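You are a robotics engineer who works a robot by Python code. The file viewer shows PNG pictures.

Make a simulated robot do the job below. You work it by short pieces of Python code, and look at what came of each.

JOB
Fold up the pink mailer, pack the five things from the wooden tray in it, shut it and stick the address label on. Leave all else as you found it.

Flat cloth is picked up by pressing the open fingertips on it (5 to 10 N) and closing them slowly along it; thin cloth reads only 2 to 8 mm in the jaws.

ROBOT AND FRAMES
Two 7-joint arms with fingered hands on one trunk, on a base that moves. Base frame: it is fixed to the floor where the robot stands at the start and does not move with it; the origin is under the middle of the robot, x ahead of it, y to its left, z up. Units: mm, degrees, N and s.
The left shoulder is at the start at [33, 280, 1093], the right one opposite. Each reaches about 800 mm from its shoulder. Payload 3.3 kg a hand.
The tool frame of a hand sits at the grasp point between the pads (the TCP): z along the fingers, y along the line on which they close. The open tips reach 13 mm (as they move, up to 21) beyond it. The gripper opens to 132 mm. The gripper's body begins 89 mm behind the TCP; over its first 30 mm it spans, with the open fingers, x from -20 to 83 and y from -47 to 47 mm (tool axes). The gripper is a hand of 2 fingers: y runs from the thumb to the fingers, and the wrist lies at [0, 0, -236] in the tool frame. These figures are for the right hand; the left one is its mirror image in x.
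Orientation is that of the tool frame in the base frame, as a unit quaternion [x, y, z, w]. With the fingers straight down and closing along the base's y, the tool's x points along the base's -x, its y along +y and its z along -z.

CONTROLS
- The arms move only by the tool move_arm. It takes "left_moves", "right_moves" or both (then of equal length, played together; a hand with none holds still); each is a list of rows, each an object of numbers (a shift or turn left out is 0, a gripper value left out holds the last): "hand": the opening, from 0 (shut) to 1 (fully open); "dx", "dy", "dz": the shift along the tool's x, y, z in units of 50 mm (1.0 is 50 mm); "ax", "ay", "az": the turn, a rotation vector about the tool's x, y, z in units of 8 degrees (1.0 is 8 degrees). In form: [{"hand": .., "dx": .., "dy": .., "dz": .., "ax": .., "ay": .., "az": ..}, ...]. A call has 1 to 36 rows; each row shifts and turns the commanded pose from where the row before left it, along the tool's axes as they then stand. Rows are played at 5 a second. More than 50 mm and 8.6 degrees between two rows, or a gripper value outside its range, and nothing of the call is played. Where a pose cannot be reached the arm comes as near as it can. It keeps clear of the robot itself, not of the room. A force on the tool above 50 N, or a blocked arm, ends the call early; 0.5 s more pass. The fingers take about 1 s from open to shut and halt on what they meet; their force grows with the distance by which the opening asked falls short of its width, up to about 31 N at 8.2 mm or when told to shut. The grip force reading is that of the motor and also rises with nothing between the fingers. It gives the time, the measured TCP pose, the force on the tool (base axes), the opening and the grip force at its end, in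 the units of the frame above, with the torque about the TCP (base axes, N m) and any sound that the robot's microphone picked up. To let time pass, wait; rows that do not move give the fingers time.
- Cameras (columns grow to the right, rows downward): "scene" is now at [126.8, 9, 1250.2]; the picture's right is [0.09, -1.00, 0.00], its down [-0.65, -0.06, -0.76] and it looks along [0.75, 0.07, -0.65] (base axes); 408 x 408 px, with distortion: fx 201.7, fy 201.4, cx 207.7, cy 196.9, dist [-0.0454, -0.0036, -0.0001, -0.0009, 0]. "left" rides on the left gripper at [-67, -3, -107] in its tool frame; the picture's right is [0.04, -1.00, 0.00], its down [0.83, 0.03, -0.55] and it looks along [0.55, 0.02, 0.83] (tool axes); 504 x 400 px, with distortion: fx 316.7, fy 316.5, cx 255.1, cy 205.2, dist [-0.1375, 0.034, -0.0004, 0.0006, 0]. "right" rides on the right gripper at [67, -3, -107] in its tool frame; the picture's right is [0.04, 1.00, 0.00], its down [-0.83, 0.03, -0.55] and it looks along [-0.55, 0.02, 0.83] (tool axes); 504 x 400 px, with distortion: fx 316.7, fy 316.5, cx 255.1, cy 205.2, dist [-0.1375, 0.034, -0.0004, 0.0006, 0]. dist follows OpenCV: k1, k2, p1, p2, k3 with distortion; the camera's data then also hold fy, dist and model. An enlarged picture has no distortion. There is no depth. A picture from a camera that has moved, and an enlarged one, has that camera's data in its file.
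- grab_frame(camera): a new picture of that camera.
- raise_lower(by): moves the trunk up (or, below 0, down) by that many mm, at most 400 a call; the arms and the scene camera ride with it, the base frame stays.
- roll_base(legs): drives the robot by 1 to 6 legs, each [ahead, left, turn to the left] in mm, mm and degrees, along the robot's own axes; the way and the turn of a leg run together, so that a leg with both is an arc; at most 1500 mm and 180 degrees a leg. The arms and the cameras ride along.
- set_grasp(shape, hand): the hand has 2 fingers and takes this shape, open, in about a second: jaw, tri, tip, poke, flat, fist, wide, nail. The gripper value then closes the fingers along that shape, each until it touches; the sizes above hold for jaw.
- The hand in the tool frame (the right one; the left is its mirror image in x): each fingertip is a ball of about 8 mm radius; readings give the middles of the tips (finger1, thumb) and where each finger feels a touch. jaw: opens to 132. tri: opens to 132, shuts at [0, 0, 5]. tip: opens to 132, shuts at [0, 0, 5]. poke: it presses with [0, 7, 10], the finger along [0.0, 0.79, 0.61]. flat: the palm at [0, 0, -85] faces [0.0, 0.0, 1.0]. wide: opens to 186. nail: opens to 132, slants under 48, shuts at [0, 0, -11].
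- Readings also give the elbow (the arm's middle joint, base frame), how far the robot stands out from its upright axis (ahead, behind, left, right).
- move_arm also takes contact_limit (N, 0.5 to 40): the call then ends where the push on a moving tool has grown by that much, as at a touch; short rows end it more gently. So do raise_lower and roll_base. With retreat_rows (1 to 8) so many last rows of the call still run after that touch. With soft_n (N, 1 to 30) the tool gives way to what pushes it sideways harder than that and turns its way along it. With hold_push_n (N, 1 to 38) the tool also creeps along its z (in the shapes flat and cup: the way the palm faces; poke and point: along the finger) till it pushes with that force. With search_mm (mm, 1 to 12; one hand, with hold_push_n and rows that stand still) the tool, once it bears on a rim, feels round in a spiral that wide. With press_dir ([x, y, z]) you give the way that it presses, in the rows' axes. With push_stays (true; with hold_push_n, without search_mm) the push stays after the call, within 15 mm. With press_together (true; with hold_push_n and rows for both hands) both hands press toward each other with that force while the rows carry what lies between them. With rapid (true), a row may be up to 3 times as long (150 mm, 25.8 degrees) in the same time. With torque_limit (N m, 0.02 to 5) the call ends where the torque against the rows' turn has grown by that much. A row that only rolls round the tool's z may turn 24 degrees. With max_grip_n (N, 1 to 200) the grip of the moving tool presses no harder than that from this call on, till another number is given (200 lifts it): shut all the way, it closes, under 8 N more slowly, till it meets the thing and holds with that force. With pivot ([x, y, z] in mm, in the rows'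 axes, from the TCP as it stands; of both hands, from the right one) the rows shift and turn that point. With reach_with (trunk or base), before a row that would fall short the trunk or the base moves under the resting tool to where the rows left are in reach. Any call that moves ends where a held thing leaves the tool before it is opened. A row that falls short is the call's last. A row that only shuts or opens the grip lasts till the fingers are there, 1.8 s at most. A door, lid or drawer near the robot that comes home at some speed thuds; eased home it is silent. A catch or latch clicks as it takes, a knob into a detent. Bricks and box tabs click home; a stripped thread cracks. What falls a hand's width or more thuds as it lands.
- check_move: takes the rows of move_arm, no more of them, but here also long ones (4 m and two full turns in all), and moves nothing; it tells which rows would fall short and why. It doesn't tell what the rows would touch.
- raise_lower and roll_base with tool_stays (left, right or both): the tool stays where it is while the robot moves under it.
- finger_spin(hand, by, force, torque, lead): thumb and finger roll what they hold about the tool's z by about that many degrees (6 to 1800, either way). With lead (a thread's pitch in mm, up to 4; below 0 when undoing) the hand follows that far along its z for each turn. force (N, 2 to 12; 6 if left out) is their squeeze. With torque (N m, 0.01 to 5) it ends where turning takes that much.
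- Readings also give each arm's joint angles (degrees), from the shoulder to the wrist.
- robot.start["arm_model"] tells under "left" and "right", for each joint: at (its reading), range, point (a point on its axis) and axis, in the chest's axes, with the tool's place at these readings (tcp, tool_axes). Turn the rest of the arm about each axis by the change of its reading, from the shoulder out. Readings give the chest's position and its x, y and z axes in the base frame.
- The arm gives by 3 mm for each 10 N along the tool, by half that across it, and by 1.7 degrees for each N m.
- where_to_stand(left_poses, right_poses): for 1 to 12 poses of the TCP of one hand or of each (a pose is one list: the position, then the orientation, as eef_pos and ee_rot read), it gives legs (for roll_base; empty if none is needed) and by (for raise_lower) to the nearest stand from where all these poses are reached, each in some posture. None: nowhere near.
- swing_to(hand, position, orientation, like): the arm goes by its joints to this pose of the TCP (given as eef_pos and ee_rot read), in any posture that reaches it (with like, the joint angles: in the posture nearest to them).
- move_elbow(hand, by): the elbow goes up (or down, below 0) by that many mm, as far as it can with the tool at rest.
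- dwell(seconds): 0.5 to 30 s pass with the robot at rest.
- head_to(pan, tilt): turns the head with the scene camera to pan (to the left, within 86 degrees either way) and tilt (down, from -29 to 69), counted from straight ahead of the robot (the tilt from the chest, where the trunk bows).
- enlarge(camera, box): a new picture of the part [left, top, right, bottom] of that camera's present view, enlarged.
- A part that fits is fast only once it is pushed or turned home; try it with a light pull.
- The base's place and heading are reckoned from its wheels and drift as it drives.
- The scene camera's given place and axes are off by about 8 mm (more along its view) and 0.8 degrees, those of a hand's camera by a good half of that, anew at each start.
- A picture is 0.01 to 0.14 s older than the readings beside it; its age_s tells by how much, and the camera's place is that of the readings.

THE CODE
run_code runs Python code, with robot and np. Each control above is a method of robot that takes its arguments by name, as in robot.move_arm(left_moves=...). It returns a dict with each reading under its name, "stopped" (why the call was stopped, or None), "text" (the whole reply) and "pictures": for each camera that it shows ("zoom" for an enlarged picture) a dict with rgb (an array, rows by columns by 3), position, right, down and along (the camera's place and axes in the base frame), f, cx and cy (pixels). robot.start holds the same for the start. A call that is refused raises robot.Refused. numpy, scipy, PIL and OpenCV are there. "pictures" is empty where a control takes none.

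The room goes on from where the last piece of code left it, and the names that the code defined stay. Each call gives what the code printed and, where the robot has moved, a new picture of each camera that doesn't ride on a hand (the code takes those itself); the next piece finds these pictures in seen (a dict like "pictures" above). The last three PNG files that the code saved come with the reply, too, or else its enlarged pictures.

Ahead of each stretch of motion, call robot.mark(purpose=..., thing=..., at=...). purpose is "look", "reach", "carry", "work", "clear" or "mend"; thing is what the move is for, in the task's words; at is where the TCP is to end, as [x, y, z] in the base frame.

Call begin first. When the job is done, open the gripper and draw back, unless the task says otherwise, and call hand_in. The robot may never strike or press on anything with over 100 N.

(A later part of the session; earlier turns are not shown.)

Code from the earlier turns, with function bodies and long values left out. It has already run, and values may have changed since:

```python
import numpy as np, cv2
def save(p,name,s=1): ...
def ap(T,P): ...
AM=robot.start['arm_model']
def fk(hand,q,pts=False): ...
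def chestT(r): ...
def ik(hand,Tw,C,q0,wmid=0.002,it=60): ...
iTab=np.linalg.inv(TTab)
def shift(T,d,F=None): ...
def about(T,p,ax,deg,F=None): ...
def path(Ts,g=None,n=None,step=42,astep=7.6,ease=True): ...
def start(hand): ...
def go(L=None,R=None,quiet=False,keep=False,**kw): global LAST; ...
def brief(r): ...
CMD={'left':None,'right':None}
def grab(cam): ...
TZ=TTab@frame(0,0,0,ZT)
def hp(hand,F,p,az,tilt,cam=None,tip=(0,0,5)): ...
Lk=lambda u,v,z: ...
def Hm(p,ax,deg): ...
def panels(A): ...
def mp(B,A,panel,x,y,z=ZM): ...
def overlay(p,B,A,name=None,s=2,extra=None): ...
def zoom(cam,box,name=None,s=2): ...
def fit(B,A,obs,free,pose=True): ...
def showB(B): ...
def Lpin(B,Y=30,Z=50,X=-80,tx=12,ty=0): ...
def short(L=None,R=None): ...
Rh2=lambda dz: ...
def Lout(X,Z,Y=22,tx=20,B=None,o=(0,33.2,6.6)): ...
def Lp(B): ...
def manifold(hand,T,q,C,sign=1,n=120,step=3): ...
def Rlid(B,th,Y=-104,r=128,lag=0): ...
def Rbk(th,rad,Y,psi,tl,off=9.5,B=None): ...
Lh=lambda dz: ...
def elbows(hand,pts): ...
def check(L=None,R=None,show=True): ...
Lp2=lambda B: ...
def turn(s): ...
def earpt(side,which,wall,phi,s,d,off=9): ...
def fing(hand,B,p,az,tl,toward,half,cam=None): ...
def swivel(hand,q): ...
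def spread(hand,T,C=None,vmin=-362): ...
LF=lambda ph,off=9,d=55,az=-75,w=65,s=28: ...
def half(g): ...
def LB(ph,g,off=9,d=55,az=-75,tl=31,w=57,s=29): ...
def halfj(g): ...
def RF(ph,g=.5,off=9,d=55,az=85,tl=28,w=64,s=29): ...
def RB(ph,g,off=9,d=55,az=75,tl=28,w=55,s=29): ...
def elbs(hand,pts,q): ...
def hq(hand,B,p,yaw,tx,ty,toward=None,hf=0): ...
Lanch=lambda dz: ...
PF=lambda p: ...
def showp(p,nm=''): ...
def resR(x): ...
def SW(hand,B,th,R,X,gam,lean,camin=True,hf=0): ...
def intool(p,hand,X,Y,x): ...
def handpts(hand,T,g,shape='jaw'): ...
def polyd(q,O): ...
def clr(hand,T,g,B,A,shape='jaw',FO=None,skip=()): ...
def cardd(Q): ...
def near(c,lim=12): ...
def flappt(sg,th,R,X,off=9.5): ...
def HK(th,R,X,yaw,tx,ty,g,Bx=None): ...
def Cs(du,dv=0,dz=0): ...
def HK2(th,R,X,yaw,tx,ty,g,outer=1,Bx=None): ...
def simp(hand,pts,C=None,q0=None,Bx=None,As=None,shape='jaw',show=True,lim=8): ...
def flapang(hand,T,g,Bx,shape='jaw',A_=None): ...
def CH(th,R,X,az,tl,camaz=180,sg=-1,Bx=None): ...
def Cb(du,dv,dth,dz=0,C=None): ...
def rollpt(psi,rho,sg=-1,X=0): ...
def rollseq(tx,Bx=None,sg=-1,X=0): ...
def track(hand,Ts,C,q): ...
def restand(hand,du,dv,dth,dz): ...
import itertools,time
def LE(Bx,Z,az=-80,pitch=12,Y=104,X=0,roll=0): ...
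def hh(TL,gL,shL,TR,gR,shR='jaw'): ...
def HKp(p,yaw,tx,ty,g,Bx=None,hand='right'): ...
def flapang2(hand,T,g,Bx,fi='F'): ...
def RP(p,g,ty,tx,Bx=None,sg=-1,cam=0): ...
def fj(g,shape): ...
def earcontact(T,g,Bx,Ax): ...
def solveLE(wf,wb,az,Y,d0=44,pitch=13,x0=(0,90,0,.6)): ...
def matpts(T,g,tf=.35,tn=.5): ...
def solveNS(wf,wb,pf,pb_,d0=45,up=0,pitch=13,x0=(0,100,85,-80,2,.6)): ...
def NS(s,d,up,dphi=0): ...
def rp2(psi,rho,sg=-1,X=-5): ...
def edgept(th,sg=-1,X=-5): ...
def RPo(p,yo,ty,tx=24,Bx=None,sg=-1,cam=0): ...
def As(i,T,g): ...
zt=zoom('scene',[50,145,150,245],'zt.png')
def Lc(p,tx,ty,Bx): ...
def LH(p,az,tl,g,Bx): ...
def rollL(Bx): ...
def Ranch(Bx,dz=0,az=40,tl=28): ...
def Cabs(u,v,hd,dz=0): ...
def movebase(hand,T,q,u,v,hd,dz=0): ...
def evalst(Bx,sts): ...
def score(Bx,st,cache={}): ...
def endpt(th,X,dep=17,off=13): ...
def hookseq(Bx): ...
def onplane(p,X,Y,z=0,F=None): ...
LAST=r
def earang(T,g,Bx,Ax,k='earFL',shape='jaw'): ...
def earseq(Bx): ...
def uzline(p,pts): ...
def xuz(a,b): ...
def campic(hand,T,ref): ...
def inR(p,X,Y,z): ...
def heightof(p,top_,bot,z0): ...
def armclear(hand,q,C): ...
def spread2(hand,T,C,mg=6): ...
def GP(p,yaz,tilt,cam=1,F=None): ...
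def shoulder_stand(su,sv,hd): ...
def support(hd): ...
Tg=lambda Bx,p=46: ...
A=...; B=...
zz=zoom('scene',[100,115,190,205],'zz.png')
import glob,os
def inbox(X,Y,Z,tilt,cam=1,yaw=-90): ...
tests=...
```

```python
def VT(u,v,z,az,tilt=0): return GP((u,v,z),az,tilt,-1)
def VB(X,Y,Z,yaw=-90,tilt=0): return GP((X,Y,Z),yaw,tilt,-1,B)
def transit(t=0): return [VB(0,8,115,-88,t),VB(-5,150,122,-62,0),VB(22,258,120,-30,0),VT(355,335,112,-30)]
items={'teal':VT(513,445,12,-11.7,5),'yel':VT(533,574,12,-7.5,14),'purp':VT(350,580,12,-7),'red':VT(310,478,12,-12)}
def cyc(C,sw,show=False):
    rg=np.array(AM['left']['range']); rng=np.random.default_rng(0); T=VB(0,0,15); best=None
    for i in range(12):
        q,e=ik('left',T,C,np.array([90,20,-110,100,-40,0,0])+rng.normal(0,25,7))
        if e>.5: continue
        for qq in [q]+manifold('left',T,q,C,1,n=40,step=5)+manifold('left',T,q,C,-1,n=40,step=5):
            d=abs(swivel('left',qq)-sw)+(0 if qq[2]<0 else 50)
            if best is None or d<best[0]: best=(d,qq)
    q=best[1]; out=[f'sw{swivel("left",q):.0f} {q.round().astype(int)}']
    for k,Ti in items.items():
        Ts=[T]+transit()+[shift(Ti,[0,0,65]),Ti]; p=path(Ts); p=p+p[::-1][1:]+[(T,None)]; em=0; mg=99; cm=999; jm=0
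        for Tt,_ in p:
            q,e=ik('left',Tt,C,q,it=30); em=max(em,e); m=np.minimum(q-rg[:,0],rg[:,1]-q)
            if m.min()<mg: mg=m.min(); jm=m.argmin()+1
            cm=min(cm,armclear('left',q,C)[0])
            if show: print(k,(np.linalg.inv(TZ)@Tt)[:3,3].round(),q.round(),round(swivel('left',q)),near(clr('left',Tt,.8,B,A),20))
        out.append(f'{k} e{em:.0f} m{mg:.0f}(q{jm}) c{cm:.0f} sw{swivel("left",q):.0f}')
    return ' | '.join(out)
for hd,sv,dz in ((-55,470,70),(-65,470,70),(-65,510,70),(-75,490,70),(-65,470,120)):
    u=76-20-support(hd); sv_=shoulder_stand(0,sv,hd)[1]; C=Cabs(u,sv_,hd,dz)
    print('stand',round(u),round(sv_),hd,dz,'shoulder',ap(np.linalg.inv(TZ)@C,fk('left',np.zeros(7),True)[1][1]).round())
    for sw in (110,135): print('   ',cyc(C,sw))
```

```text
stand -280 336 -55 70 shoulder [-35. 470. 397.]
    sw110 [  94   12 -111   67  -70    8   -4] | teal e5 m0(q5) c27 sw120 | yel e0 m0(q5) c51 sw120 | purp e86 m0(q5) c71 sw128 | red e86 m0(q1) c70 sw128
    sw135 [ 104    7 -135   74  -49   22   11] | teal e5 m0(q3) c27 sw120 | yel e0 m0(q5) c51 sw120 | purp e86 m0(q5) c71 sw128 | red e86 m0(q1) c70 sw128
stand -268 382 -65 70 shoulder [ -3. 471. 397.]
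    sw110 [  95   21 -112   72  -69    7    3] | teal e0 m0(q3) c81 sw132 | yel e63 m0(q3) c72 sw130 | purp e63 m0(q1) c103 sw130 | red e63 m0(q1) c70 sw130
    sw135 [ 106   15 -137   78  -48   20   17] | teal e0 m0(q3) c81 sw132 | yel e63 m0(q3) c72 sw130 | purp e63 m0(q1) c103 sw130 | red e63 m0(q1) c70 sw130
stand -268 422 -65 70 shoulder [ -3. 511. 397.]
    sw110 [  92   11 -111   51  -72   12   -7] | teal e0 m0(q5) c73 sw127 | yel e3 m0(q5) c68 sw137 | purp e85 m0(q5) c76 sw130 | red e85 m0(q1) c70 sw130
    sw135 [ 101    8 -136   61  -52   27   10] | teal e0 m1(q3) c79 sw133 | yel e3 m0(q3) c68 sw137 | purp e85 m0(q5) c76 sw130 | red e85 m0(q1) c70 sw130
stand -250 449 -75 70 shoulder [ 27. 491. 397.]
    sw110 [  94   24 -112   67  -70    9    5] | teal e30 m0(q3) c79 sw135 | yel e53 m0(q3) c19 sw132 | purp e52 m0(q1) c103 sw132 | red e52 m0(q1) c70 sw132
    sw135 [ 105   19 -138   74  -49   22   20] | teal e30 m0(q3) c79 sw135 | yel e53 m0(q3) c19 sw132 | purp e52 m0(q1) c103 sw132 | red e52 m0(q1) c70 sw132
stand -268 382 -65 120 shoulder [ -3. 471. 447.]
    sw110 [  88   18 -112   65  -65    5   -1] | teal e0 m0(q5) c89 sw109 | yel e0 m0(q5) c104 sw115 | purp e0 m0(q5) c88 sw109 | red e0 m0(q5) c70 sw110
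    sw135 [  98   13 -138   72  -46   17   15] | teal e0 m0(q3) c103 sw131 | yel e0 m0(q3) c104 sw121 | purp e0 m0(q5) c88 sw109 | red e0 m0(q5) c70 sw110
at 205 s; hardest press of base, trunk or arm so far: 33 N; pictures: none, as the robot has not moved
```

```python
hd,sv,dz=-65,470,130
u=76-20-support(hd); sv_=shoulder_stand(0,sv,hd)[1]; C=Cabs(u,sv_,hd,dz)
sv_items=items; items={k:sv_items[k] for k in ('yel','purp')}
print(cyc(C,120,True)); items=sv_items
```

```text
12.    9.] 117 lid:10(Ttip) back:12(Ttip) front:19(Ftip)
yel [146.  69. 118.] [ 103.   22. -117.   79.  -68.   13.   10.] 115 lid:12(Ttip)
yel [151.  82. 122.] [ 104.   25. -116.   83.  -69.   11.   16.] 114 lid:13(Ttip)
yel [163. 116. 125.] [ 104.   33. -115.   93.  -70.    8.   23.] 111 lid:17(Ttip)
yel [179. 158. 126.] [ 105.   42. -114.  103.  -72.    5.   30.] 108 
yel [196. 194. 127.] [ 106.   49. -115.  109.  -73.    3.   35.] 106 
yel [210. 218. 127.] [ 107.   55. -115.  112.  -74.    2.   39.] 105 
yel [222. 238. 127.] [ 108.   59. -116.  114.  -75.    1.   43.] 104 
yel [235. 255. 126.] [ 108.   64. -116.  115.  -75.    0.   46.] 102 
yel [249. 272. 126.] [ 109.   68. -117.  115.  -76.    0.   48.] 101 
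yel [265. 286. 125.] [ 109.   71. -117.  113.  -77.   -0.   50.] 100 
yel [284. 299. 124.] [ 110.   74. -117.  110.  -78.    0.   50.] 99 
yel [307. 310. 122.] [ 110.   76. -117.  105.  -78.    1.   50.] 99 
yel [332. 321. 120.] [ 110.   78. -118.  100.  -77.    1.   49.] 99 
yel [355. 335. 117.] [ 110.   79. -118.   94.  -77.    2.   49.] 99 
yel [380. 357. 114.] [ 110.   82. -119.   90.  -77.    1.   45.] 98 
yel [407. 388. 112.] [ 111.   86. -119.   86.  -76.   -0.   39.] 97 
yel [435. 425. 110.] [ 112.   90. -119.   79.  -75.   -1.   32.] 96 
yel [462. 464. 107.] [ 112.   93. -119.   72.  -73.   -1.   24.] 96 
yel [487. 502. 103.] [ 111.   95. -120.   63.  -70.    2.   17.] 97 
yel [508. 535.  98.] [ 109.   94. -122.   54.  -66.    6.   13.] 101 
yel [523. 560.  93.] [ 107.   93. -127.   48.  -60.   12.   13.] 108 
yel [531. 573.  85.] [ 106.   93. -130.   47.  -55.   15.   17.] 113 
yel [532. 574.  68.] [ 103.   93. -136.   49.  -47.   18.   24.] 121 
yel [532. 574.  34.] [  91.   87. -146.   49.  -26.   25.   42.] 143 
yel [532. 574.  17.] [  80.   84. -146.   47.  -14.   28.   52.] 155 table:4(Ftip)
yel [532. 574.  34.] [  91.   87. -146.   49.  -26.   25.   42.] 143 
yel [532. 574.  68.] [ 107.   93. -139.   48.  -47.   18.   24.] 121 
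yel [531. 573.  85.] [ 109.   94. -133.   46.  -55.   14.   16.] 112 
yel [523. 560.  93.] [ 111.   93. -129.   48.  -61.   12.   13.] 107 
yel [508. 535.  98.] [ 113.   94. -125.   54.  -66.    6.   13.] 101 
yel [487. 502. 103.] [ 115.   95. -123.   62.  -71.    1.   17.] 96 
yel [462. 464. 107.] [ 116.   93. -123.   71.  -74.   -1.   24.] 95 
yel [435. 425. 110.] [ 116.   90. -123.   79.  -75.   -1.   32.] 96 
yel [407. 388. 112.] [ 115.   86. -124.   86.  -76.   -0.   39.] 98 
yel [380. 357. 114.] [ 115.   82. -124.   90.  -76.    1.   45.] 100 
yel [355. 335. 117.] [ 114.   79. -124.   94.  -76.    3.   49.] 101 
yel [332. 321. 120.] [ 114.   77. -123.  100.  -76.    2.   50.] 101 
yel [307. 310. 122.] [ 114.   76. -123.  106.  -76.    1.   51.] 101 
yel [284. 299. 124.] [ 114.   74. -122.  111.  -76.    1.   51.] 101 
yel [265. 286. 125.] [ 113.   71. -122.  113.  -75.    1.   50.] 102 
yel [249. 272. 126.] [ 112.   67. -122.  115.  -74.    1.   49.] 104 
yel [235. 255. 126.] [ 112.   63. -121.  115.  -73.    1.   46.] 105 
yel [222. 238. 127.] [ 111.   59. -121.  114.  -72.    2.   43.] 106 
yel [210. 218. 127.] [ 110.   54. -120.  113.  -71.    3.   40.] 108 
yel [196. 194. 127.] [ 109.   49. -119.  110.  -70.    4.   36.] 109 
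yel [179. 158. 126.] [ 108.   41. -119.  103.  -69.    6.   31.] 111 
yel [163. 116. 125.] [ 106.   32. -118.   93.  -68.    9.   24.] 114 lid:17(Ttip)
yel [151.  82. 122.] [ 105.   24. -119.   84.  -67.   13.   17.] 117 lid:13(Ttip)
yel [146.  69. 118.] [ 105.   21. -120.   80.  -65.   14.   11.] 118 lid:12(Ttip)
yel [144.  66.  92.] [ 101.   20. -122.   77.  -63.   13.   10.] 119 lid:10(Ttip) back:12(Ttip) front:19(Ftip)
yel [144.  63.  47.] [  95.   17. -124.   71.  -58.   12.    8.] 121 back:9(Ttip) lid:12(Tmid) front:13(Ftip)
yel [143.  63.  20.] [  91.   16. -125.   67.  -56.   11.    6.] 122 base:5(Ftip) table:7(Ftip) back:9(Ttip) front:11(Ftip) lid:11(Tprox)
purp [143.  63.  47.] [  95.   17. -124.   71.  -58.   12.    7.] 121 back:9(Ttip) lid:12(Tmid) front:13(Ftip)
purp [144.  65.  91.] [ 101.   20. -122.   77.  -63.   13.   10.] 119 lid:10(Ttip) back:11(Ttip) front:18(Ftip)
purp [146.  69. 117.] [ 104.   21. -120.   80.  -65.   14.   11.] 118 lid:12(Ttip)
purp [150.  80. 122.] [ 105.   24. -119.   83.  -67.   13.   16.] 117 lid:13(Ttip)
purp [162. 112. 125.] [ 106.   31. -118.   92.  -68.    9.   24.] 114 lid:17(Ttip)
purp [178. 153. 126.] [ 107.   40. -118.  102.  -69.    6.   30.] 111 
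purp [194. 191. 127.] [ 108.   48. -118.  109.  -70.    4.   35.] 109 
purp [208. 215. 127.] [ 109.   53. -119.  112.  -71.    2.   39.] 107 
purp [220. 235. 127.] [ 110.   58. -119.  114.  -72.    2.   42.] 106 
purp [233. 252. 126.] [ 111.   62. -120.  115.  -73.    1.   45.] 105 
purp [246. 269. 126.] [ 112.   66. -120.  115.  -74.    1.   48.] 103 
purp [261. 283. 125.] [ 112.   70. -121.  114.  -75.    0.   50.] 102 
purp [280. 296. 124.] [ 113.   73. -121.  111.  -76.    1.   50.] 101 
purp [307. 308. 123.] [ 113.   75. -122.  105.  -76.    1.   49.] 101 
purp [335. 319. 120.] [ 113.   77. -122.   99.  -76.    2.   48.] 101 
purp [353. 331. 118.] [ 113.   78. -122.   94.  -76.    3.   48.] 101 
purp [358. 351. 115.] [ 114.   82. -123.   95.  -77.    2.   49.] 99 
purp [359. 386. 112.] [ 116.   88. -122.   97.  -80.   -1.   48.] 96 
purp [358. 431. 109.] [ 116.   97. -119.   98.  -84.   -4.   45.] 90 
purp [356. 479. 105.] [ 100.  105. -106.  100.  -81.   -3.   42.] 93 
purp [354. 524. 100.] [  99.  112. -105.   99.  -80.   -3.   37.] 93 
purp [351. 560.  94.] [  99.  116. -106.   97.  -79.   -3.   34.] 94 
purp [350. 579.  85.] [  99.  119. -108.   95.  -77.   -3.   33.] 95 
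purp [350. 580.  67.] [ 100.  118. -113.   93.  -73.   -4.   33.] 98 
purp [350. 580.  34.] [ 103.  116. -123.   90.  -65.   -4.   32.] 104 
purp [350. 580.  17.] [ 105.  115. -129.   88.  -61.   -4.   32.] 108 table:4(Ftip)
purp [350. 580.  34.] [ 103.  116. -123.   90.  -65.   -4.   32.] 104 
purp [350. 580.  67.] [ 100.  118. -113.   93.  -72.   -4.   33.] 99 
purp [350. 579.  85.] [  98.  119. -108.   95.  -76.   -3.   33.] 96 
purp [351. 560.  94.] [  98.  116. -106.   97.  -78.   -3.   34.] 94 
purp [354. 524. 100.] [  99.  112. -105.   99.  -80.   -3.   37.] 93 
purp [356. 479. 105.] [ 100.  105. -105.  100.  -81.   -3.   42.] 93 
purp [358. 431. 109.] [ 100.   97. -106.   99.  -81.   -2.   46.] 94 
purp [359. 386. 112.] [ 100.   89. -107.   96.  -80.   -1.   48.] 95 
purp [358. 351. 115.] [ 100.   82. -107.   94.  -80.    0.   48.] 96 
purp [353. 331. 118.] [ 100.   79. -106.   93.  -80.    1.   47.] 96 
purp [335. 319. 120.] [ 101.   78. -106.   98.  -80.    0.   46.] 96 
purp [307. 308. 123.] [ 101.   77. -106.  105.  -81.   -1.   48.] 96 
purp [280. 296. 124.] [ 101.   75. -106.  110.  -81.   -1.   49.] 96 
purp [261. 283. 125.] [ 101.   72. -105.  113.  -81.   -1.   49.] 96 
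purp [246. 269. 126.] [ 100.   68. -105.  114.  -81.   -1.   47.] 97 
purp [233. 252. 126.] [ 100.   64. -105.  114.  -80.   -1.   44.] 97 
purp [220. 235. 127.] [ 100.   60. -105.  113.  -80.   -1.   41.] 98 
purp [208. 215. 127.] [ 100.   56. -105.  111.  -79.   -0.   37.] 99 
purp [194. 191. 127.] [ 100.   50. -105.  108.  -79.    0.   33.] 100 
purp [178. 153. 126.] [  99.   42. -105.  101.  -78.    2.   28.] 101 
purp [162. 112. 125.] [  99.   33. -105.   90.  -77.    4.   20.] 103 lid:17(Ttip)
purp [150.  80. 122.] [  99.   26. -107.   81.  -76.    7.   12.] 105 lid:13(Ttip)
purp [146.  69. 117.] [  98.   23. -108.   77.  -75.    8.    6.] 107 lid:12(Ttip)
purp [144.  65.  91.] [  95.   22. -110.   74.  -72.    7.    4.] 108 lid:10(Ttip) back:11(Ttip) front:18(Ftip)
purp [143.  63.  47.] [  90.   19. -112.   68.  -67.    5.    1.] 110 back:9(Ttip) lid:12(Tmid) front:13(Ftip)
purp [143.  63.  20.] [  87.   18. -113.   64.  -64.    5.   -1.] 111 base:5(Ftip) table:7(Ftip) back:9(Ttip) front:11(Ftip) lid:11(Tprox)
sw120 [  90   16 -122   66  -58   10    4] | yel e0 m0(q3) c104 sw122 | purp e0 m0(q5) c91 sw111
at 205 s; hardest press of base, trunk or arm so far: 33 N; pictures: none, as the robot has not moved
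```

```python
T0=start('left')
def rollz(T,deg): return about(T,T[:3,3],T[:3,2],-deg)   # CCW seen from above
Tb_=shift(about(T0,T0[:3,3],T0[:3,1],4),[-16,-1,62],B)
Tc_=rollz(shift(about(T0,T0[:3,3],T0[:3,1],22),[-52,12,92],B),30)
Td_=VT(75,250,112,-85)
rel=[(T0,.24)]+path([T0,Tb_,Tc_,Td_],[.24,.26,.3,.5])
q=simp('left',rel,lim=25); print(len(rel)); check(rel)
# ride along
C1=Cb(0,0,0,125); Tr_=shift(Td_,[0,0,125]); rel_=np.linalg.inv(C1)@Tr_
for s in (0,.25,.5,.75,1):
    C=Cabs(-476+190*s,75+250*s,-20*s,125); T=C@rel_
    print(s,(np.linalg.inv(TZ)@T)[:3,3].round(),near(clr('left',T,.5,B,A),70),np.round(armclear('left',q,C)))
for s in (.25,.5,.75,1):
    C=Cabs(-286+18*s,325+67*s,-20-45*s,125); q,e=ik('left',T,C,q); print(s,q.round(),round(e,1),round(swivel('left',q)),np.round(armclear('left',q,C)), -286+18*s+support(20+45*s))
Thov=VT(340,420,170,8)
q=simp('left',path([T,Thov]),C,q,lim=40)
```

```text
0 [ 39 120  24] [  91   -5 -128   37  -25   -3 -140] e 0.0 elb [-157  309  297] spL:-1(palm) sideL:-1(palm) inL:-1(palm) earFL:2(palm) base:10(Ttip) earBL:12(Ftip) front:12(wrist) table:12(Ttip) back:25(Ttip) armcard 214
1 [ 33 119  51] [  96   -3 -126   43  -29   -3 -138] e 0.0 elb [-154  320  324] sideL:9(Ftip) earBL:11(Ftip) inL:14(Ttip) spL:14(Fmid) earFL:22(Fmid) armcard 216
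2 [ 23 119  86] [ 102   -1 -124   48  -35   -1 -137] e 0.0 elb [-154  327  355] sideL:11(Ftip) spL:11(Ftip) inL:15(Ttip) earBL:15(Ftip) armcard 221
3 [ 15 121  97] [ 104   -2 -122   44  -41    4 -132] e 0.0 elb [-156  319  363] sideL:16(Ftip) spL:16(Ftip) inL:19(Ttip) armcard 224
4 [  7 123 106] [ 104   -5 -121   38  -47   10 -129] e 0.0 elb [-158  305  366] sideL:23(Ftip) spL:23(Ftip) inL:23(Ttip) armcard 225
5 [  0 127 112] [ 104  -10 -124   26  -51   20 -127] e 0.0 elb [-163  281  361]  armcard 223
6 [ -7 130 115] [ 103  -15 -140   17  -47   37 -114] e 0.0 elb [-167  263  351]  armcard 219
7 [-16 132 116] [ 106  -14 -146   23  -42   43 -100] e 1.7 elb [-166  271  364]  armcard 216
8 [-25 135 116] [ 108  -13 -146   26  -44   43  -93] e 4.4 elb [-167  273  372]  armcard 219
9 [-34 136 116] [ 109  -13 -146   28  -46   44  -86] e 7.8 elb [-168  272  377]  armcard 221
10 [-44 138 116] [ 110  -13 -146   29  -48   45  -80] e 11.4 elb [-168  272  381]  armcard 222
11 [-54 139 117] [ 111  -13 -146   30  -50   46  -74] e 15.1 elb [-169  273  385]  armcard 223
12 [-64 141 117] [ 113  -12 -146   35  -50   47  -65] e 18.5 elb [-170  279  396]  armcard 223
13 [-75 141 117] [ 113  -12 -146   36  -52   49  -59] e 20.7 elb [-170  280  399]  armcard 223
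14 [-87 142 117] [ 114  -12 -146   36  -54   51  -54] e 22.0 elb [-170  281  400]  armcard 221
15 [-98 143 117] [ 114  -11 -146   37  -56   53  -48] e 22.7 elb [-170  283  402]  armcard 220
16 [-111  143  117] [ 115  -10 -146   39  -56   55  -41] e 23.4 elb [-171  288  408]  armcard 217
17 [-123  143  117] [ 116   -9 -146   42  -55   56  -34] e 23.3 elb [-171  296  414]  armcard 214
18 [-133  143  117] [ 116   -8 -146   41  -57   58  -31] e 20.7 elb [-170  297  413]  armcard 211
19 [-139  143  117] [ 116   -8 -146   42  -58   59  -29] e 19.1 elb [-170  300  414]  armcard 209
20
left hand would fall short: row 14, 16 (row 14: joint 3 at its end (1 is at the shoulder); short by 9.0 mm and 8.0 degrees; another posture of the arm reaches the last pose; with reach_with the robot looks for a place from which the rows are in reach)
  L elbow end [-170.  300.  414.] [ 116.   -8. -146.   42.  -58.   59.  -29.]
0 [ 75. 250. 242.]  [223. 376.]
0.25 [135. 264. 242.]  [189. 376.]
0.5 [192. 277. 242.]  [169. 376.]
0.75 [244. 289. 242.]  [164. 376.]
1 [291. 301. 242.]  [170. 376.]
0.25 [ 120.   11. -134.   59.  -70.   41.  -29.] 0.0 135 [179. 378.] 56.244873029281734
0.5 [ 125.   32. -127.   81.  -75.   29.  -19.] 0.0 120 [179. 378.] 65.05362943814839
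0.75 [ 131.   50. -127.   97.  -80.   22.  -11.] 0.0 108 [179. 378.] 65.02155388326878
1 [ 151.   65. -144.  110.  -83.   20.   -4.] 0.0 102 [179. 378.] 56.32281148659962
Traceback (most recent call last):
  File "code101", line 9, in handpts
    J=fj(g,shape); P=[];Rr=[];L=[]; sx=1 if hand=='right' else -1
  File "code118", line 4, in fj
    if shape=='jaw': return _fj0(g,shape)
                            ~~~~^^^^^^^^^
  File "code101", line 5, in fj
    return np.array([[29,-89.5],[f([39,44,51,60]),f([-45,-47,-50,-53])],[f([21,30,43,66]),f([-20,-21,-23,-23])],[halfj(g),5]])
                                                                                                                 ~~~~~^^^
  File "code85", line 1, in halfj
    def halfj(g): return 8.5+65.5*g
                             ~~~~^~
TypeError: unsupported operand type(s) for *: 'float' and 'NoneType'
at 205 s; hardest press of base, trunk or arm so far: 33 N; pictures: scene
```

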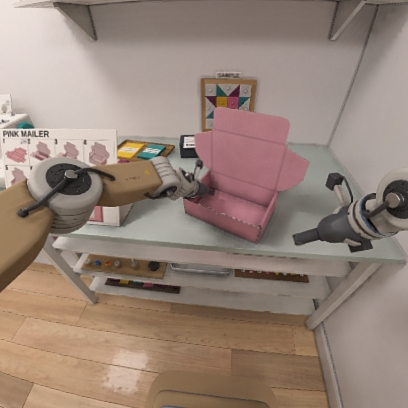

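```python
def LT(u,v,z,az,tilt,camaz): return hp('left',TZ,(u,v,z),az,tilt,cam=np.array([np.cos(np.radians(camaz)),np.sin(np.radians(camaz)),0]))
Tb_=shift(T0,[-20,-1,62],B)
Tc_=rollz(shift(about(T0,T0[:3,3],T0[:3,1],10),[-58,10,88],B),22)
Td_=LT(105,245,112,-12,20,88)
rel=[(T0,.24)]+path([T0,Tb_,Tc_,Td_],[.24,.26,.3,.5])
q=simp('left',rel,lim=25); print(len(rel)); check(rel)
C1=Cb(0,0,0,125); Tr_=shift(Td_,[0,0,125]); rel_=np.linalg.inv(C1)@Tr_
for s in (0,.25,.5,.75,1):
    C=Cabs(-476+190*s,75+250*s,-20*s,125); T=C@rel_
    print(s,(np.linalg.inv(TZ)@T)[:3,3].round(),near(clr('left',T,.5,B,A),70),np.round(armclear('left',q,C)))
for s in (.25,.5,.75,1):
    C=Cabs(-286+18*s,325+67*s,-20-45*s,125); q,e=ik('left',T,C,q); print(s,q.round(),round(e,1),round(swivel('left',q)),np.round(armclear('left',q,C)))
Thov=VT(345,420,160,8,4)
q=simp('left',path([T,Thov],[.5,.8]),C,q,lim=40)
```

```text
0 [ 39 120  24] [  91   -5 -128   37  -25   -3 -140] e 0.0 elb [-157  309  297] spL:-1(palm) sideL:-1(palm) inL:-1(palm) earFL:2(palm) base:10(Ttip) earBL:12(Ftip) front:12(wrist) table:12(Ttip) back:25(Ttip) armcard 214
1 [ 31 119  51] [  97   -1 -126   47  -27   -6 -138] e 0.0 elb [-153  327  326] sideL:9(Ftip) earBL:11(Ftip) inL:14(Ttip) spL:14(Fmid) earFL:21(Fmid) armcard 216
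2 [ 19 119  86] [ 103    3 -124   57  -31   -9 -135] e 0.0 elb [-153  348  358] sideL:11(Ftip) spL:11(Ftip) inL:15(Ttip) earBL:17(Ftip) armcard 219
3 [  6 121  99] [ 105    5 -120   59  -37   -7 -129] e 0.0 elb [-155  354  370] sideL:18(Ftip) spL:18(Ftip) inL:20(Ttip) armcard 220
4 [ -6 126 107] [ 106    6 -117   59  -42   -5 -124] e 0.0 elb [-156  360  378] inL:25(Ttip) spL:25(Ttip) armcard 219
5 [-17 129 112] [ 107    7 -115   59  -47   -2 -119] e 0.0 elb [-157  363  383]  armcard 216
6 [-28 132 113] [ 107    7 -112   60  -51   -3 -112] e 0.0 elb [-158  367  384]  armcard 217
7 [-37 134 113] [ 107    8 -110   61  -54   -4 -105] e 0.0 elb [-158  370  385]  armcard 219
8 [-47 137 114] [ 107    9 -108   61  -58   -5  -98] e 0.0 elb [-158  373  386]  armcard 220
9 [-56 139 115] [ 107    9 -106   62  -61   -5  -92] e 0.0 elb [-159  375  386]  armcard 220
10 [-65 141 115] [ 107   10 -104   62  -64   -5  -85] e 0.0 elb [-159  377  386]  armcard 220
11 [-74 143 116] [ 107   10 -102   61  -67   -5  -79] e 0.0 elb [-159  378  386]  armcard 220
12 [-82 145 116] [ 106   10 -100   61  -70   -4  -72] e 0.0 elb [-159  380  385]  armcard 219
13 [-90 147 116] [106  11 -98  60 -72  -4 -66] e 0.0 elb [-159  381  385]  armcard 217
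14 [-97 148 117] [106  11 -96  59 -75  -3 -61] e 0.0 elb [-159  383  384]  armcard 215
15 [-104  149  117] [105  11 -94  58 -77  -2 -55] e 0.0 elb [-159  384  383]  armcard 213
16 [-109  150  117] [105  11 -93  56 -78  -2 -50] e 0.0 elb [-159  385  382]  armcard 211
17 [-111  150  117] [105  12 -93  56 -79  -2 -48] e 0.0 elb [-159  386  382]  armcard 210
18
OK
  L elbow end [-159.  386.  382.] [105.  12. -93.  56. -79.  -2. -48.]
0 [103. 245. 242.]  [222. 367.]
0.25 [163. 257. 242.]  [182. 367.]
0.5 [219. 267. 242.]  [156. 367.]
0.75 [270. 277. 242.]  [146. 367.]
1 [316. 287. 242.]  [150. 367.]
0.25 [105.  30. -91.  80. -83.  -6. -32.] 0.0 91 [150. 367.]
0.5 [112.  46. -98.  99. -83.  -5. -18.] 0.0 93 [150. 367.]
0.75 [ 124.   61. -111.  114.  -83.   -4.   -8.] 0.0 94 [150. 367.]
1 [ 157.   72. -145.  127.  -83.   -3.   -1.] 0.0 94 [150. 367.]
0 [ 66 280 239] [ 157   73 -145  127  -83   -3    3] e 0.0 elb [273 538 534]  armcard 192
1 [ 64 288 234] [ 157   73 -146  127  -84   -3   10] e 0.8 elb [273 538 533]  armcard 188
2 [ 62 296 229] [ 156   72 -146  126  -84   -3   18] e 4.8 elb [273 534 534]  armcard 184
3 [ 60 305 224] [ 154   72 -146  125  -84   -3   25] e 8.7 elb [274 530 534]  armcard 181
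4 [ 58 313 220] [ 152   71 -146  124  -84   -3   32] e 12.5 elb [275 528 532]  armcard 178
5 [ 56 322 215] [ 151   71 -146  122  -84   -3   39] e 16.2 elb [276 526 530]  armcard 175
6 [ 55 330 210] [ 149   72 -146  121  -84   -2   45] e 19.8 elb [277 525 527]  armcard 172
7 [ 53 339 205] [ 148   72 -146  119  -84   -2   51] e 23.2 elb [278 525 523]  armcard 169
8 [ 51 347 200] [ 146   73 -146  117  -84   -2   56] e 26.4 elb [279 526 519]  armcard 167
9 [ 49 356 195] [ 145   74 -146  115  -84   -1   61] e 29.4 elb [280 527 514]  armcard 165
10 [ 47 364 190] [ 144   75 -146  113  -84   -1   66] e 32.2 elb [280 530 509]  armcard 164
11 [ 46 372 185] [ 143   76 -146  111  -84   -1   71] e 34.8 elb [281 533 503]  armcard 164
12 [ 44 381 181] [ 143   77 -146  108  -84    0   75] e 37.2 elb [281 537 498]  armcard 165
13 [ 42 389 176] [ 142   78 -146  106  -84    1   79] e 39.5 elb [281 541 492]  armcard 166
14 [ 40 398 171] [ 141   80 -146  103  -84    1   83] e 41.5 elb [281 545 486]  armcard 169
15 [ 39 405 167] [ 141   81 -146  101  -84    2   86] e 43.1 elb [280 549 482]  armcard 171
16 [ 38 408 165] [ 141   81 -146   99  -84    2   88] e 43.8 elb [280 551 480]  armcard 173
at 205 s; hardest press of base, trunk or arm so far: 33 N; pictures: scene
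```

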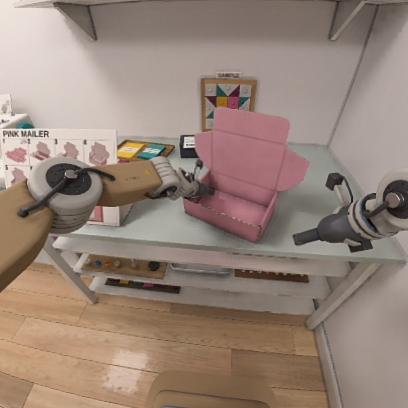

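```python
def arcstand(p0,p1,s):
    p0=np.array(p0,float); p1=np.array(p1,float); th=np.radians(p1[2]-p0[2]); d=p1[:2]-p0[:2]
    if abs(th)<1e-3: return (*(p0[:2]+d*s),p0[2])
    z=complex(*d)*(np.exp(1j*th*s)-1)/(np.exp(1j*th)-1); return (p0[0]+z.real,p0[1]+z.imag,p0[2]+np.degrees(th)*s)
def basenow():
    x,y,h0=LAST['robot x, y, heading']; p=ap(iTab,[x,y,0]); return (p[0],p[1],h0+7)
PS=(-268,392,-65)
C1=Cb(0,0,0,125); T1=shift(T0,[0,0,125]); q=np.array(LAST['left_joint angles'])
Td_=LT(140,215,125,-20,22,80)
pp=path([T1,Td_],[.24,.5]); q=simp('left',pp[::3]+pp[-1:],C1,q,lim=40); print(len(pp))
for s in np.linspace(0,1,9)[1:]:
    b=arcstand(basenow(),PS,s); C=Cabs(*b,125); q,e=ik('left',Td_,C,q); print(np.round(b),q.round(),round(e,1),round(swivel('left',q)),np.round(armclear('left',q,C)),round(b[0]+support(b[2])))
Thov=VT(350,420,135,8,8)
pp=path([Td_,LT(280,300,130,-15,12,135),Thov],[.5,.65,.8]); q=simp('left',pp,C,q,lim=40)
```

```text
0 [ 34 121 148] [  91   -4 -126   38  -27   -4 -137] e 0.0 elb [-156  310  424] lid:32(Ttip) wingL:36(Ttip) armcard 233
1 [ 11 124 144] [  92   -3 -116   39  -38   -8 -121] e 0.0 elb [-155  314  429]  armcard 239
2 [-12 128 140] [  91   -3 -107   37  -48   -9 -107] e 0.0 elb [-155  314  430]  armcard 238
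3 [-35 132 136] [ 90  -2 -99  33 -56  -8 -94] e 0.0 elb [-155  316  430] spL:33(Ftip) sideL:33(Ftip) inL:36(Ftip) earFL:36(Ftip) front:39(Ftip) armcard 231
4 [-58 136 131] [ 89  -1 -91  30 -63  -7 -80] e 0.0 elb [-154  324  429] front:26(Ftip) sideL:26(Ftip) spL:28(Ftip) earFL:28(Ftip) inL:30(Ftip) armcard 217
5 [-67 137 130] [ 89   1 -88  29 -65  -7 -75] e 0.0 elb [-154  331  428] front:28(Ftip) sideL:29(Ftip) earFL:30(Ftip) spL:32(Ftip) inL:33(Ftip) armcard 210
15
[-472.  125.   -8.] [ 86.  13. -81.  52. -70. -19. -60.] 0.0 81 [165. 253.] -169
[-460.  174.  -16.] [ 83.  21. -78.  68. -76. -26. -45.] 0.0 78 [165. 253.] -142
[-442.  220.  -24.] [ 81.  27. -75.  80. -83. -31. -29.] 0.0 77 [165. 253.] -112
[-418.  264.  -32.] [ 87.  32. -87.  94. -83. -27.  -9.] 0.0 87 [164. 253.] -79
[-388.  304.  -41.] [ 93.  34. -97. 106. -83. -25.  11.] 0.0 96 [154. 253.] -46
[-352.  339.  -49.] [ 100.   34. -107.  117.  -83.  -23.   31.] 0.0 104 [161. 253.] -12
[-312.  368.  -57.] [ 105.   31. -115.  127.  -83.  -20.   52.] 0.0 111 [165. 253.] 23
[-268.  392.  -65.] [ 108.   25. -120.  135.  -83.  -18.   73.] 0.0 117 [165. 253.] 56
0 [-57 147 130] [ 109   29 -121  135  -83  -18   73] e 0.0 elb [218 296 506] front:27(Ftip) sideL:27(Ftip) spL:28(Ftip) earFL:29(Ftip) inL:30(Ftip) armcard 200
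1 [-41 164 131] [ 110   36 -122  134  -81  -18   72] e 0.0 elb [239 325 506] sideL:31(Ftip) spL:31(Ftip) front:34(Ftip) earFL:34(Ftip) inL:35(Ftip) armcard 184
2 [-26 182 131] [ 111   43 -122  133  -80  -18   72] e 0.0 elb [256 355 505]  armcard 168
3 [-12 201 132] [ 112   49 -123  132  -79  -17   71] e 0.0 elb [269 386 502]  armcard 154
4 [  0 219 133] [ 113   55 -123  130  -79  -16   70] e 0.0 elb [279 416 499]  armcard 143
5 [ 10 237 134] [ 114   61 -124  129  -78  -15   70] e 0.0 elb [285 445 495]  armcard 133
6 [ 19 255 134] [ 116   67 -124  127  -78  -14   70] e 0.0 elb [287 472 489] card:38(cam) armcard 127
7 [ 27 272 135] [ 117   72 -124  125  -79  -12   70] e 0.0 elb [288 497 483] card:35(cam) armcard 123
8 [ 33 290 136] [ 118   75 -124  123  -80  -12   73] e 0.0 elb [287 513 479] card:33(cam) armcard 121
9 [ 38 308 136] [ 119   78 -124  121  -81  -11   76] e 0.0 elb [285 529 474] card:32(cam) armcard 121
10 [ 42 327 137] [ 121   82 -124  120  -83  -11   78] e 0.0 elb [282 545 468] card:32(cam) armcard 123
11 [ 44 347 138] [ 133   85 -135  118  -83  -10   81] e 0.0 elb [279 560 467] card:34(cam) armcard 126
12 [ 45 366 138] [ 143   86 -146  115  -83   -9   84] e 5.9 elb [277 566 466] card:38(cam) armcard 132
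13 [ 45 386 139] [ 142   86 -146  111  -83   -8   88] e 16.6 elb [277 567 465]  armcard 139
14 [ 43 402 140] [ 141   86 -146  108  -83   -8   90] e 25.1 elb [277 567 463]  armcard 146
15 [ 42 410 140] [ 141   86 -146  106  -83   -7   91] e 29.3 elb [277 568 462]  armcard 150
at 205 s; hardest press of base, trunk or arm so far: 33 N; pictures: none, as the robot has not moved
```

```python
rgL=np.array(AM['left']['range'])
def marg(q): return np.minimum(q-rgL[:,0],rgL[:,1]-q)
def ikm(hand,T,C,q,steps=3):
    q,e=ik(hand,T,C,q,it=30)
    cost=lambda q:np.exp(-marg(q)/10).sum()
    for i in range(steps):
        Tq,P,Ax=fk(hand,q,True); J=np.vstack([np.cross(Ax,Tq[:3,3]-P).T,200*Ax.T]); nv=np.linalg.svd(J)[2][-1]
        c=[cost(q+s*2*nv) for s in (-1,0,1)]; s=np.argmin(c)-1
        if s==0: break
        q,e=ik(hand,T,C,q+s*2*nv,it=10)
    return q,e
items={'teal':VT(513,445,12,-11.7,12),'yel':VT(533,574,12,-7.5,24),'purp':VT(350,580,12,-7),'red':VT(310,478,12,-12)}
def cyc2(C):
    T=VB(0,0,15); q,e=ikm('left',T,C,np.array([90,16,-122,66,-58,10,4.]),10); out=[]
    for k,Ti in items.items():
        p=path([T]+transit()+[shift(Ti,[0,0,60]),Ti],step=60,astep=12); em=0; mg=99; cm=999; qq=q
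        for Tt,_ in p[::2]+p[-1:]:
            qq,e=ikm('left',Tt,C,qq); em=max(em,e); m=marg(qq)
            if m.min()<mg: mg=m.min(); jm=m.argmin()+1
            cm=min(cm,armclear('left',qq,C)[0])
        out.append(f'{k} e{em:.0f} m{mg:.0f}(q{jm}) c{cm:.0f}')
    return ' | '.join(out)
t0=time.time()
for hd in (-50,-58,-66):
    for sv in (480,520):
        for dz in (130,180,230):
            u=76-20-support(hd); sv_=shoulder_stand(0,sv,hd)[1]; C=Cabs(u,sv_,hd,dz)
            print(round(u),round(sv_),hd,dz,cyc2(C))
print(time.time()-t0)
```

```text
-284 325 -50 130 teal e0 m5(q3) c52 | yel e0 m16(q5) c67 | purp e0 m9(q5) c93 | red e0 m12(q5) c70
-284 325 -50 180 teal e20 m0(q3) c42 | yel e10 m7(q4) c38 | purp e0 m18(q5) c100 | red e0 m17(q5) c70
-284 325 -50 230 teal e57 m0(q3) c60 | yel e36 m10(q3) c73 | purp e0 m9(q3) c100 | red e0 m9(q3) c70
-284 365 -50 130 teal e2 m0(q3) c47 | yel e0 m11(q2) c73 | purp e0 m11(q5) c95 | red e0 m11(q2) c70
-284 365 -50 180 teal e24 m0(q3) c45 | yel e5 m0(q3) c50 | purp e6 m0(q3) c103 | red e6 m0(q3) c70
-284 365 -50 230 teal e44 m0(q3) c67 | yel e30 m0(q3) c74 | purp e25 m0(q3) c103 | red e25 m0(q3) c70
-278 360 -58 130 teal e0 m13(q5) c94 | yel e0 m13(q5) c102 | purp e0 m3(q5) c96 | red e0 m8(q5) c70
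-278 360 -58 180 teal e0 m18(q5) c89 | yel e0 m18(q5) c97 | purp e0 m18(q5) c108 | red e0 m18(q5) c70
-278 360 -58 230 teal e20 m0(q3) c102 | yel e15 m1(q4) c49 | purp e0 m19(q5) c108 | red e0 m19(q5) c70
-278 400 -58 130 teal e0 m14(q5) c90 | yel e0 m15(q5) c104 | purp e0 m6(q5) c103 | red e0 m11(q5) c70
-278 400 -58 180 teal e0 m7(q3) c80 | yel e0 m6(q3) c103 | purp e0 m6(q3) c108 | red e0 m6(q3) c70
-278 400 -58 230 teal e24 m0(q3) c103 | yel e17 m0(q3) c59 | purp e18 m0(q3) c108 | red e17 m0(q3) c70
-267 396 -66 130 teal e0 m9(q5) c103 | yel e0 m4(q3) c104 | purp e0 m2(q5) c103 | red e0 m4(q5) c70
-267 396 -66 180 teal e0 m17(q5) c103 | yel e0 m10(q3) c104 | purp e0 m12(q3) c108 | red e0 m17(q5) c70
-267 396 -66 230 teal e0 m17(q4) c103 | yel e0 m19(q5) c104 | purp e0 m20(q5) c108 | red e0 m19(q5) c70
-267 436 -66 130 teal e0 m13(q5) c103 | yel e0 m4(q3) c104 | purp e0 m2(q5) c106 | red e0 m7(q5) c70
-267 436 -66 180 teal e0 m16(q5) c103 | yel e0 m16(q5) c104 | purp e0 m16(q3) c108 | red e0 m16(q3) c70
-267 436 -66 230 teal e7 m0(q3) c98 | yel e7 m0(q3) c104 | purp e9 m0(q3) c108 | red e9 m0(q3) c70
19.474590063095093
at 205 s; hardest press of base, trunk or arm so far: 33 N; pictures: none, as the robot has not moved
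```

```python
PS=(-270,388,-64); DZ=185
C1=Cb(0,0,0,DZ); T1=shift(T0,[0,0,DZ]); q=np.array(LAST['left_joint angles'])
Td_=LT(140,205,160,-22,26,70)
pp=path([T1,Td_],[.24,.5]); q=simp('left',pp[::3]+pp[-1:],C1,q,lim=40); print(len(pp))
for s in np.linspace(0,1,9)[1:]:
    b=arcstand(basenow(),PS,s); C=Cabs(*b,DZ); q,e=ik('left',Td_,C,q); print(np.round(b),q.round(),round(e,1),round(swivel('left',q)),np.round(armclear('left',q,C)),round(b[0]+support(b[2])))
Thov=VT(355,420,140,4,8)
pp=path([Td_,LT(285,285,148,-22,14,125),Thov],[.5,.65,.8]); q=simp('left',pp,C,q,lim=50)
```

```text
0 [ 34 120 207] [  91   -4 -126   38  -27   -4 -137] e 0.0 elb [-156  311  483] lid:37(Ttip) armcard 248
1 [  8 122 195] [  91   -2 -116   41  -37   -8 -121] e 0.0 elb [-155  319  485]  armcard 252
2 [-18 124 184] [  89    0 -106   41  -46  -10 -105] e 0.0 elb [-154  329  482]  armcard 248
3 [-44 127 173] [ 87   3 -97  41 -53 -10 -90] e 0.0 elb [-154  343  475]  armcard 238
4 [-63 128 164] [ 85   6 -90  42 -57 -10 -78] e 0.0 elb [-155  359  468]  armcard 228
5 [-63 128 164] [ 85   6 -90  42 -57 -10 -78] e 0.0 elb [-155  359  468]  armcard 228
13
[-471.  124.   -8.] [ 83.  16. -86.  60. -61. -21. -66.] 0.0 86 [183. 282.] -169
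[-460.  172.  -16.] [ 81.  23. -84.  73. -66. -28. -53.] 0.0 84 [183. 282.] -142
[-442.  218.  -24.] [ 79.  28. -82.  84. -73. -34. -39.] 0.0 82 [183. 282.] -112
[-418.  261.  -32.] [ 78.  31. -80.  94. -81. -38. -22.] 0.0 81 [183. 282.] -79
[-388.  300.  -40.] [ 85.  33. -93. 105. -83. -35.   0.] 0.0 92 [180. 282.] -46
[-353.  335.  -48.] [  94.   31. -107.  115.  -83.  -32.   23.] 0.0 104 [183. 282.] -12
[-313.  364.  -56.] [ 100.   26. -118.  124.  -83.  -29.   45.] 0.0 113 [183. 282.] 22
[-270.  388.  -64.] [ 104.   19. -125.  131.  -83.  -25.   68.] 0.0 121 [183. 282.] 56
0 [-53 137 164] [ 104   23 -125  131  -82  -26   67] e 0.0 elb [198 275 546]  armcard 218
1 [-35 155 162] [ 105   30 -126  130  -79  -26   65] e 0.0 elb [224 304 546]  armcard 200
2 [-19 173 160] [ 106   38 -126  129  -77  -26   62] e 0.0 elb [245 335 546]  armcard 185
3 [ -4 190 158] [ 106   45 -127  127  -74  -26   60] e 0.0 elb [261 367 544]  armcard 171
4 [  9 208 157] [ 107   51 -127  125  -72  -25   58] e 0.0 elb [273 398 542]  armcard 159
5 [ 20 226 155] [ 108   57 -127  123  -70  -23   57] e 0.0 elb [280 428 539] card:49(cam) armcard 150
6 [ 30 243 154] [ 109   63 -127  121  -69  -22   56] e 0.0 elb [284 456 535] card:44(cam) armcard 143
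7 [ 37 260 153] [ 109   68 -127  119  -67  -20   56] e 0.0 elb [286 481 531] card:40(cam) armcard 138
8 [ 43 276 152] [ 110   71 -127  118  -68  -19   59] e 0.0 elb [286 495 529] card:38(cam) armcard 136
9 [ 48 294 151] [ 110   74 -127  116  -68  -18   62] e 0.0 elb [285 509 526] card:37(cam) armcard 134
10 [ 52 312 150] [ 111   77 -127  114  -69  -17   65] e 0.0 elb [283 524 523] card:37(cam) armcard 134
11 [ 54 331 148] [ 111   80 -127  113  -70  -16   68] e 0.0 elb [281 539 519] card:39(cam) armcard 135
12 [ 55 350 148] [ 112   83 -127  111  -71  -15   71] e 0.0 elb [277 554 515] card:41(cam) armcard 138
13 [ 54 369 147] [ 113   86 -127  110  -72  -15   74] e 0.0 elb [273 569 511] card:45(cam) armcard 141
14 [ 52 389 146] [ 114   89 -126  108  -73  -14   77] e 0.0 elb [268 584 506]  armcard 146
15 [ 49 404 145] [ 114   92 -126  107  -74  -13   79] e 0.0 elb [263 596 501]  armcard 151
16 [ 47 412 145] [ 115   94 -125  107  -75  -13   80] e 0.0 elb [260 602 499]  armcard 153
at 205 s; hardest press of base, trunk or arm so far: 33 N; pictures: none, as the robot has not moved
```

```python
T0=start('left')
robot.mark(purpose='clear',thing='pink mailer',at=[float(x) for x in shift(T0,[0,0,DZ])[:3,3]])
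go([(T0,.26)])
l=grab('left'); save(l,'l.png',1)
print(LAST['left_width'],LAST.get('left_touch'))
if LAST['left_width']>28:
    LAST=robot.raise_lower(by=DZ); CMD['left']=CMD['right']=None; brief(LAST)
```

```text
left off target [1.89 1.28 1.45] 1.7
t 205.9 stopped: None
  L pos [654.9 129.1 786.3] uvz [229.33 158.23 786.3 ] F [ 1.2 -0.4 -0.5] w 36.6 gf 0.0 q [  92   -2 -127   43  -23   -7 -139] elb [-155  322 1068]
  R pos [323.  -98.1 913.4] uvz [ -72.41 -107.73  913.4 ] F [0.2 1.5 0.1] w 39.1 gf 0.1 q [ 137   29 -115  134  -62   -3  -92] elb [-238 -320 1262]
   left_mean force: [0.22, -0.08, -0.05] | right_mean force: [-0.04, -0.02, 0.06] | hardest press of base, trunk or arm so far: 33 N
36.6 None
t 208.7 stopped: None
  L pos [654.5 128.3 967.8] uvz [229.03 157.38 967.8 ] F [-0.3 -0.3  0. ] w 36.1 gf 0.0 q [  86   -6 -132   32  -21   -1 -138] elb [-169  300 1236]
  R pos [ 323.1 -100.  1097.9] uvz [ -72.08 -109.6  1097.9 ] F [ 0.2  0.  -0.8] w 39.1 gf 0.0 q [114  33 -91 130 -84  -5 -97] elb [-212 -341 1378]
   hardest press of base, trunk or arm so far: 33 N
at 209 s; hardest press of base, trunk or arm so far: 33 N; pictures: scene, l.png
```

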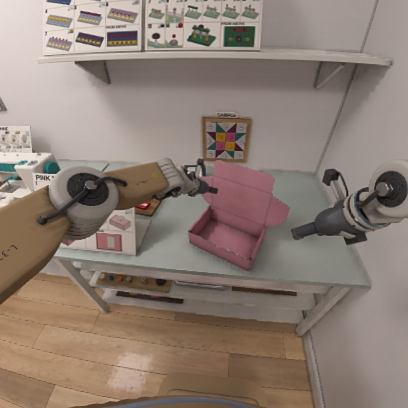

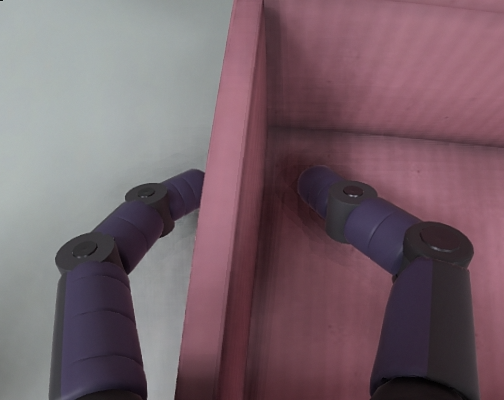

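```python
print(LAST['chest position'],LAST['chest axes'],LAST['trunk travel left (down, up)'],LAST['head pan, tilt'],basenow())
print('shoulder',ap(np.linalg.inv(TZ)@chestT(LAST),fk('left',np.zeros(7),True)[1][1]).round())
z1=zoom('scene',[170,150,300,280],'z1.png')
T1=start('left'); q=np.array(LAST['left_joint angles'])
Td_=LT(150,180,160,-32,32,65)
pp=path([T1,Td_],[.26,.5]); q=simp('left',pp[::3]+pp[-1:],None,q,lim=40); print(len(pp)); check(pp)
for s in np.linspace(0,1,9)[1:]:
    b=arcstand(basenow(),PS,s); C=Cabs(*b,0); q,e=ik('left',Td_,C,q); print(np.round(b),q.round(),round(e,1),round(swivel('left',q)),np.round(armclear('left',q,C)),round(b[0]+support(b[2])))
print('shoulder',ap(np.linalg.inv(TZ)@C,fk('left',np.zeros(7),True)[1][1]).round()); print(cyc2(C))
```

```text
[-49.1, 130.2, 1276.7] [[0.9932, -0.1156, -0.0139], [0.1156, 0.9933, 0.0008], [0.0137, -0.0024, 0.9999]] [-558.0, 203.0] [5.1, 40.7] (np.float64(-475.8079977606188), np.float64(75.17392677671549), 0.0)
shoulder [-455.  353.  517.]
0 [ 36 121 205] [  85   -8 -130   28  -22    1 -136] e 0.0 elb [-173  294  469] lid:35(Ttip) wingL:39(Ttip) armcard 245
1 [ 14 118 194] [  85   -6 -120   31  -31   -1 -123] e 0.0 elb [-170  303  475]  armcard 248
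2 [ -7 115 183] [  84   -3 -110   32  -39   -1 -109] e 0.0 elb [-169  314  475]  armcard 244
3 [-29 112 172] [  82    1 -100   34  -44   -2  -96] e 0.0 elb [-167  332  470]  armcard 235
4 [-44 110 164] [ 80   5 -93  37 -47  -3 -86] e 0.0 elb [-168  351  462]  armcard 226
5 [-44 110 164] [ 80   5 -93  37 -47  -3 -86] e 0.0 elb [-168  351  462]  armcard 226
13
OK
  L elbow end [-168.  351.  463.] [ 80.   5. -93.  37. -47.  -2. -86.]
[-471.  124.   -8.] [ 78.  16. -88.  57. -50. -16. -76.] 0.0 87 [181. 273.] -169
[-460.  172.  -16.] [ 76.  23. -86.  71. -53. -25. -65.] 0.0 85 [181. 273.] -142
[-442.  218.  -24.] [ 74.  29. -84.  82. -59. -34. -52.] 0.0 84 [181. 273.] -112
[-418.  261.  -32.] [ 73.  33. -82.  92. -66. -40. -38.] 0.0 83 [181. 273.] -79
[-388.  300.  -40.] [ 71.  35. -81. 101. -77. -46. -19.] 0.0 82 [155. 273.] -46
[-353.  335.  -48.] [ 79.  35. -94. 110. -83. -45.   7.] 0.0 92 [158. 273.] -12
[-313.  364.  -56.] [  92.   28. -115.  119.  -83.  -40.   35.] 0.0 109 [181. 273.] 22
[-270.  388.  -64.] [  99.   17. -128.  127.  -83.  -35.   62.] 0.0 122 [181. 273.] 56
shoulder [-11. 492. 517.]
teal e0 m18(q5) c103 | yel e0 m18(q5) c104 | purp e0 m18(q5) c108 | red e0 m18(q5) c70
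at 209 s; hardest press of base, trunk or arm so far: 33 N; pictures: scene, z1.png
```

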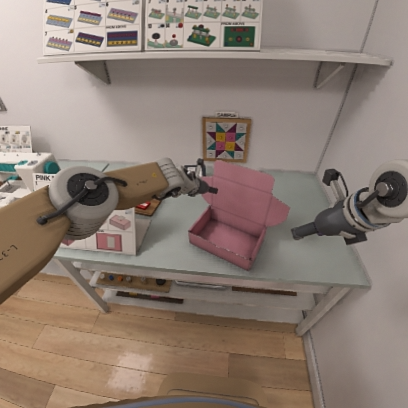

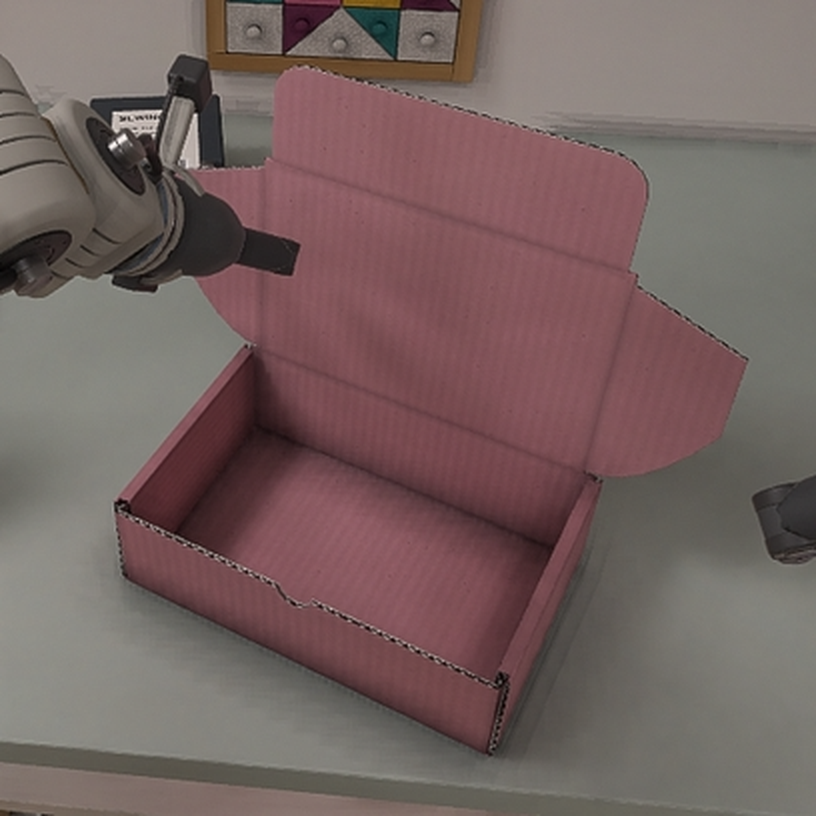

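```python
B,A=fit(B,A,[(z1,117,506,'front',-156.4,123.3),(z1,500,686,'front',-156.4,-123.3),(z1,491,752,'front',-80.2,-123.3),(z1,125,579,'front',-80.2,123.3),(z1,747,360,'wingR',281.4,-181.6),(z1,637,275,'lid',309,-114.8),(z1,268,158,'lid',309,114.8)],['lid','front'])
if check(pp):
    robot.mark(purpose='reach',thing='things in the wooden tray',at=[float(x) for x in Td_[:3,3]])
    go(pp)
    LAST=robot.head_to(pan=56,tilt=42); s=grab('scene'); save(s,'s.png',2)
```

```text
res mm [1.28 0.84 3.2  2.52 2.2  1.13 2.43]
box at u,v [146.28  62.49] angle -24.2
{'lid': np.float64(-5.0), 'front': np.float64(87.1)}
OK
  L elbow end [-168.  351.  463.] [ 80.   5. -93.  37. -47.  -2. -86.]
   left off target [0.54 0.55 3.16] 0.3
t 212.4 stopped: None
  L pos [577.3 162.6 928.4] uvz [148.22 182.02 928.4 ] F [-0.2 -0.2  0. ] w 65.2 gf 0.1 q [ 81   7 -93  42 -48  -4 -84] elb [-169  362 1227]
  R pos [ 323.   -98.9 1099.2] uvz [ -72.31 -108.52 1099.2 ] F [ 0.9 -0.1 -0.5] w 39.1 gf 0.0 q [114  33 -91 130 -84  -5 -97] elb [-215 -339 1380]
   hardest press of base, trunk or arm so far: 33 N
at 214 s; hardest press of base, trunk or arm so far: 33 N; pictures: scene, s.png
```

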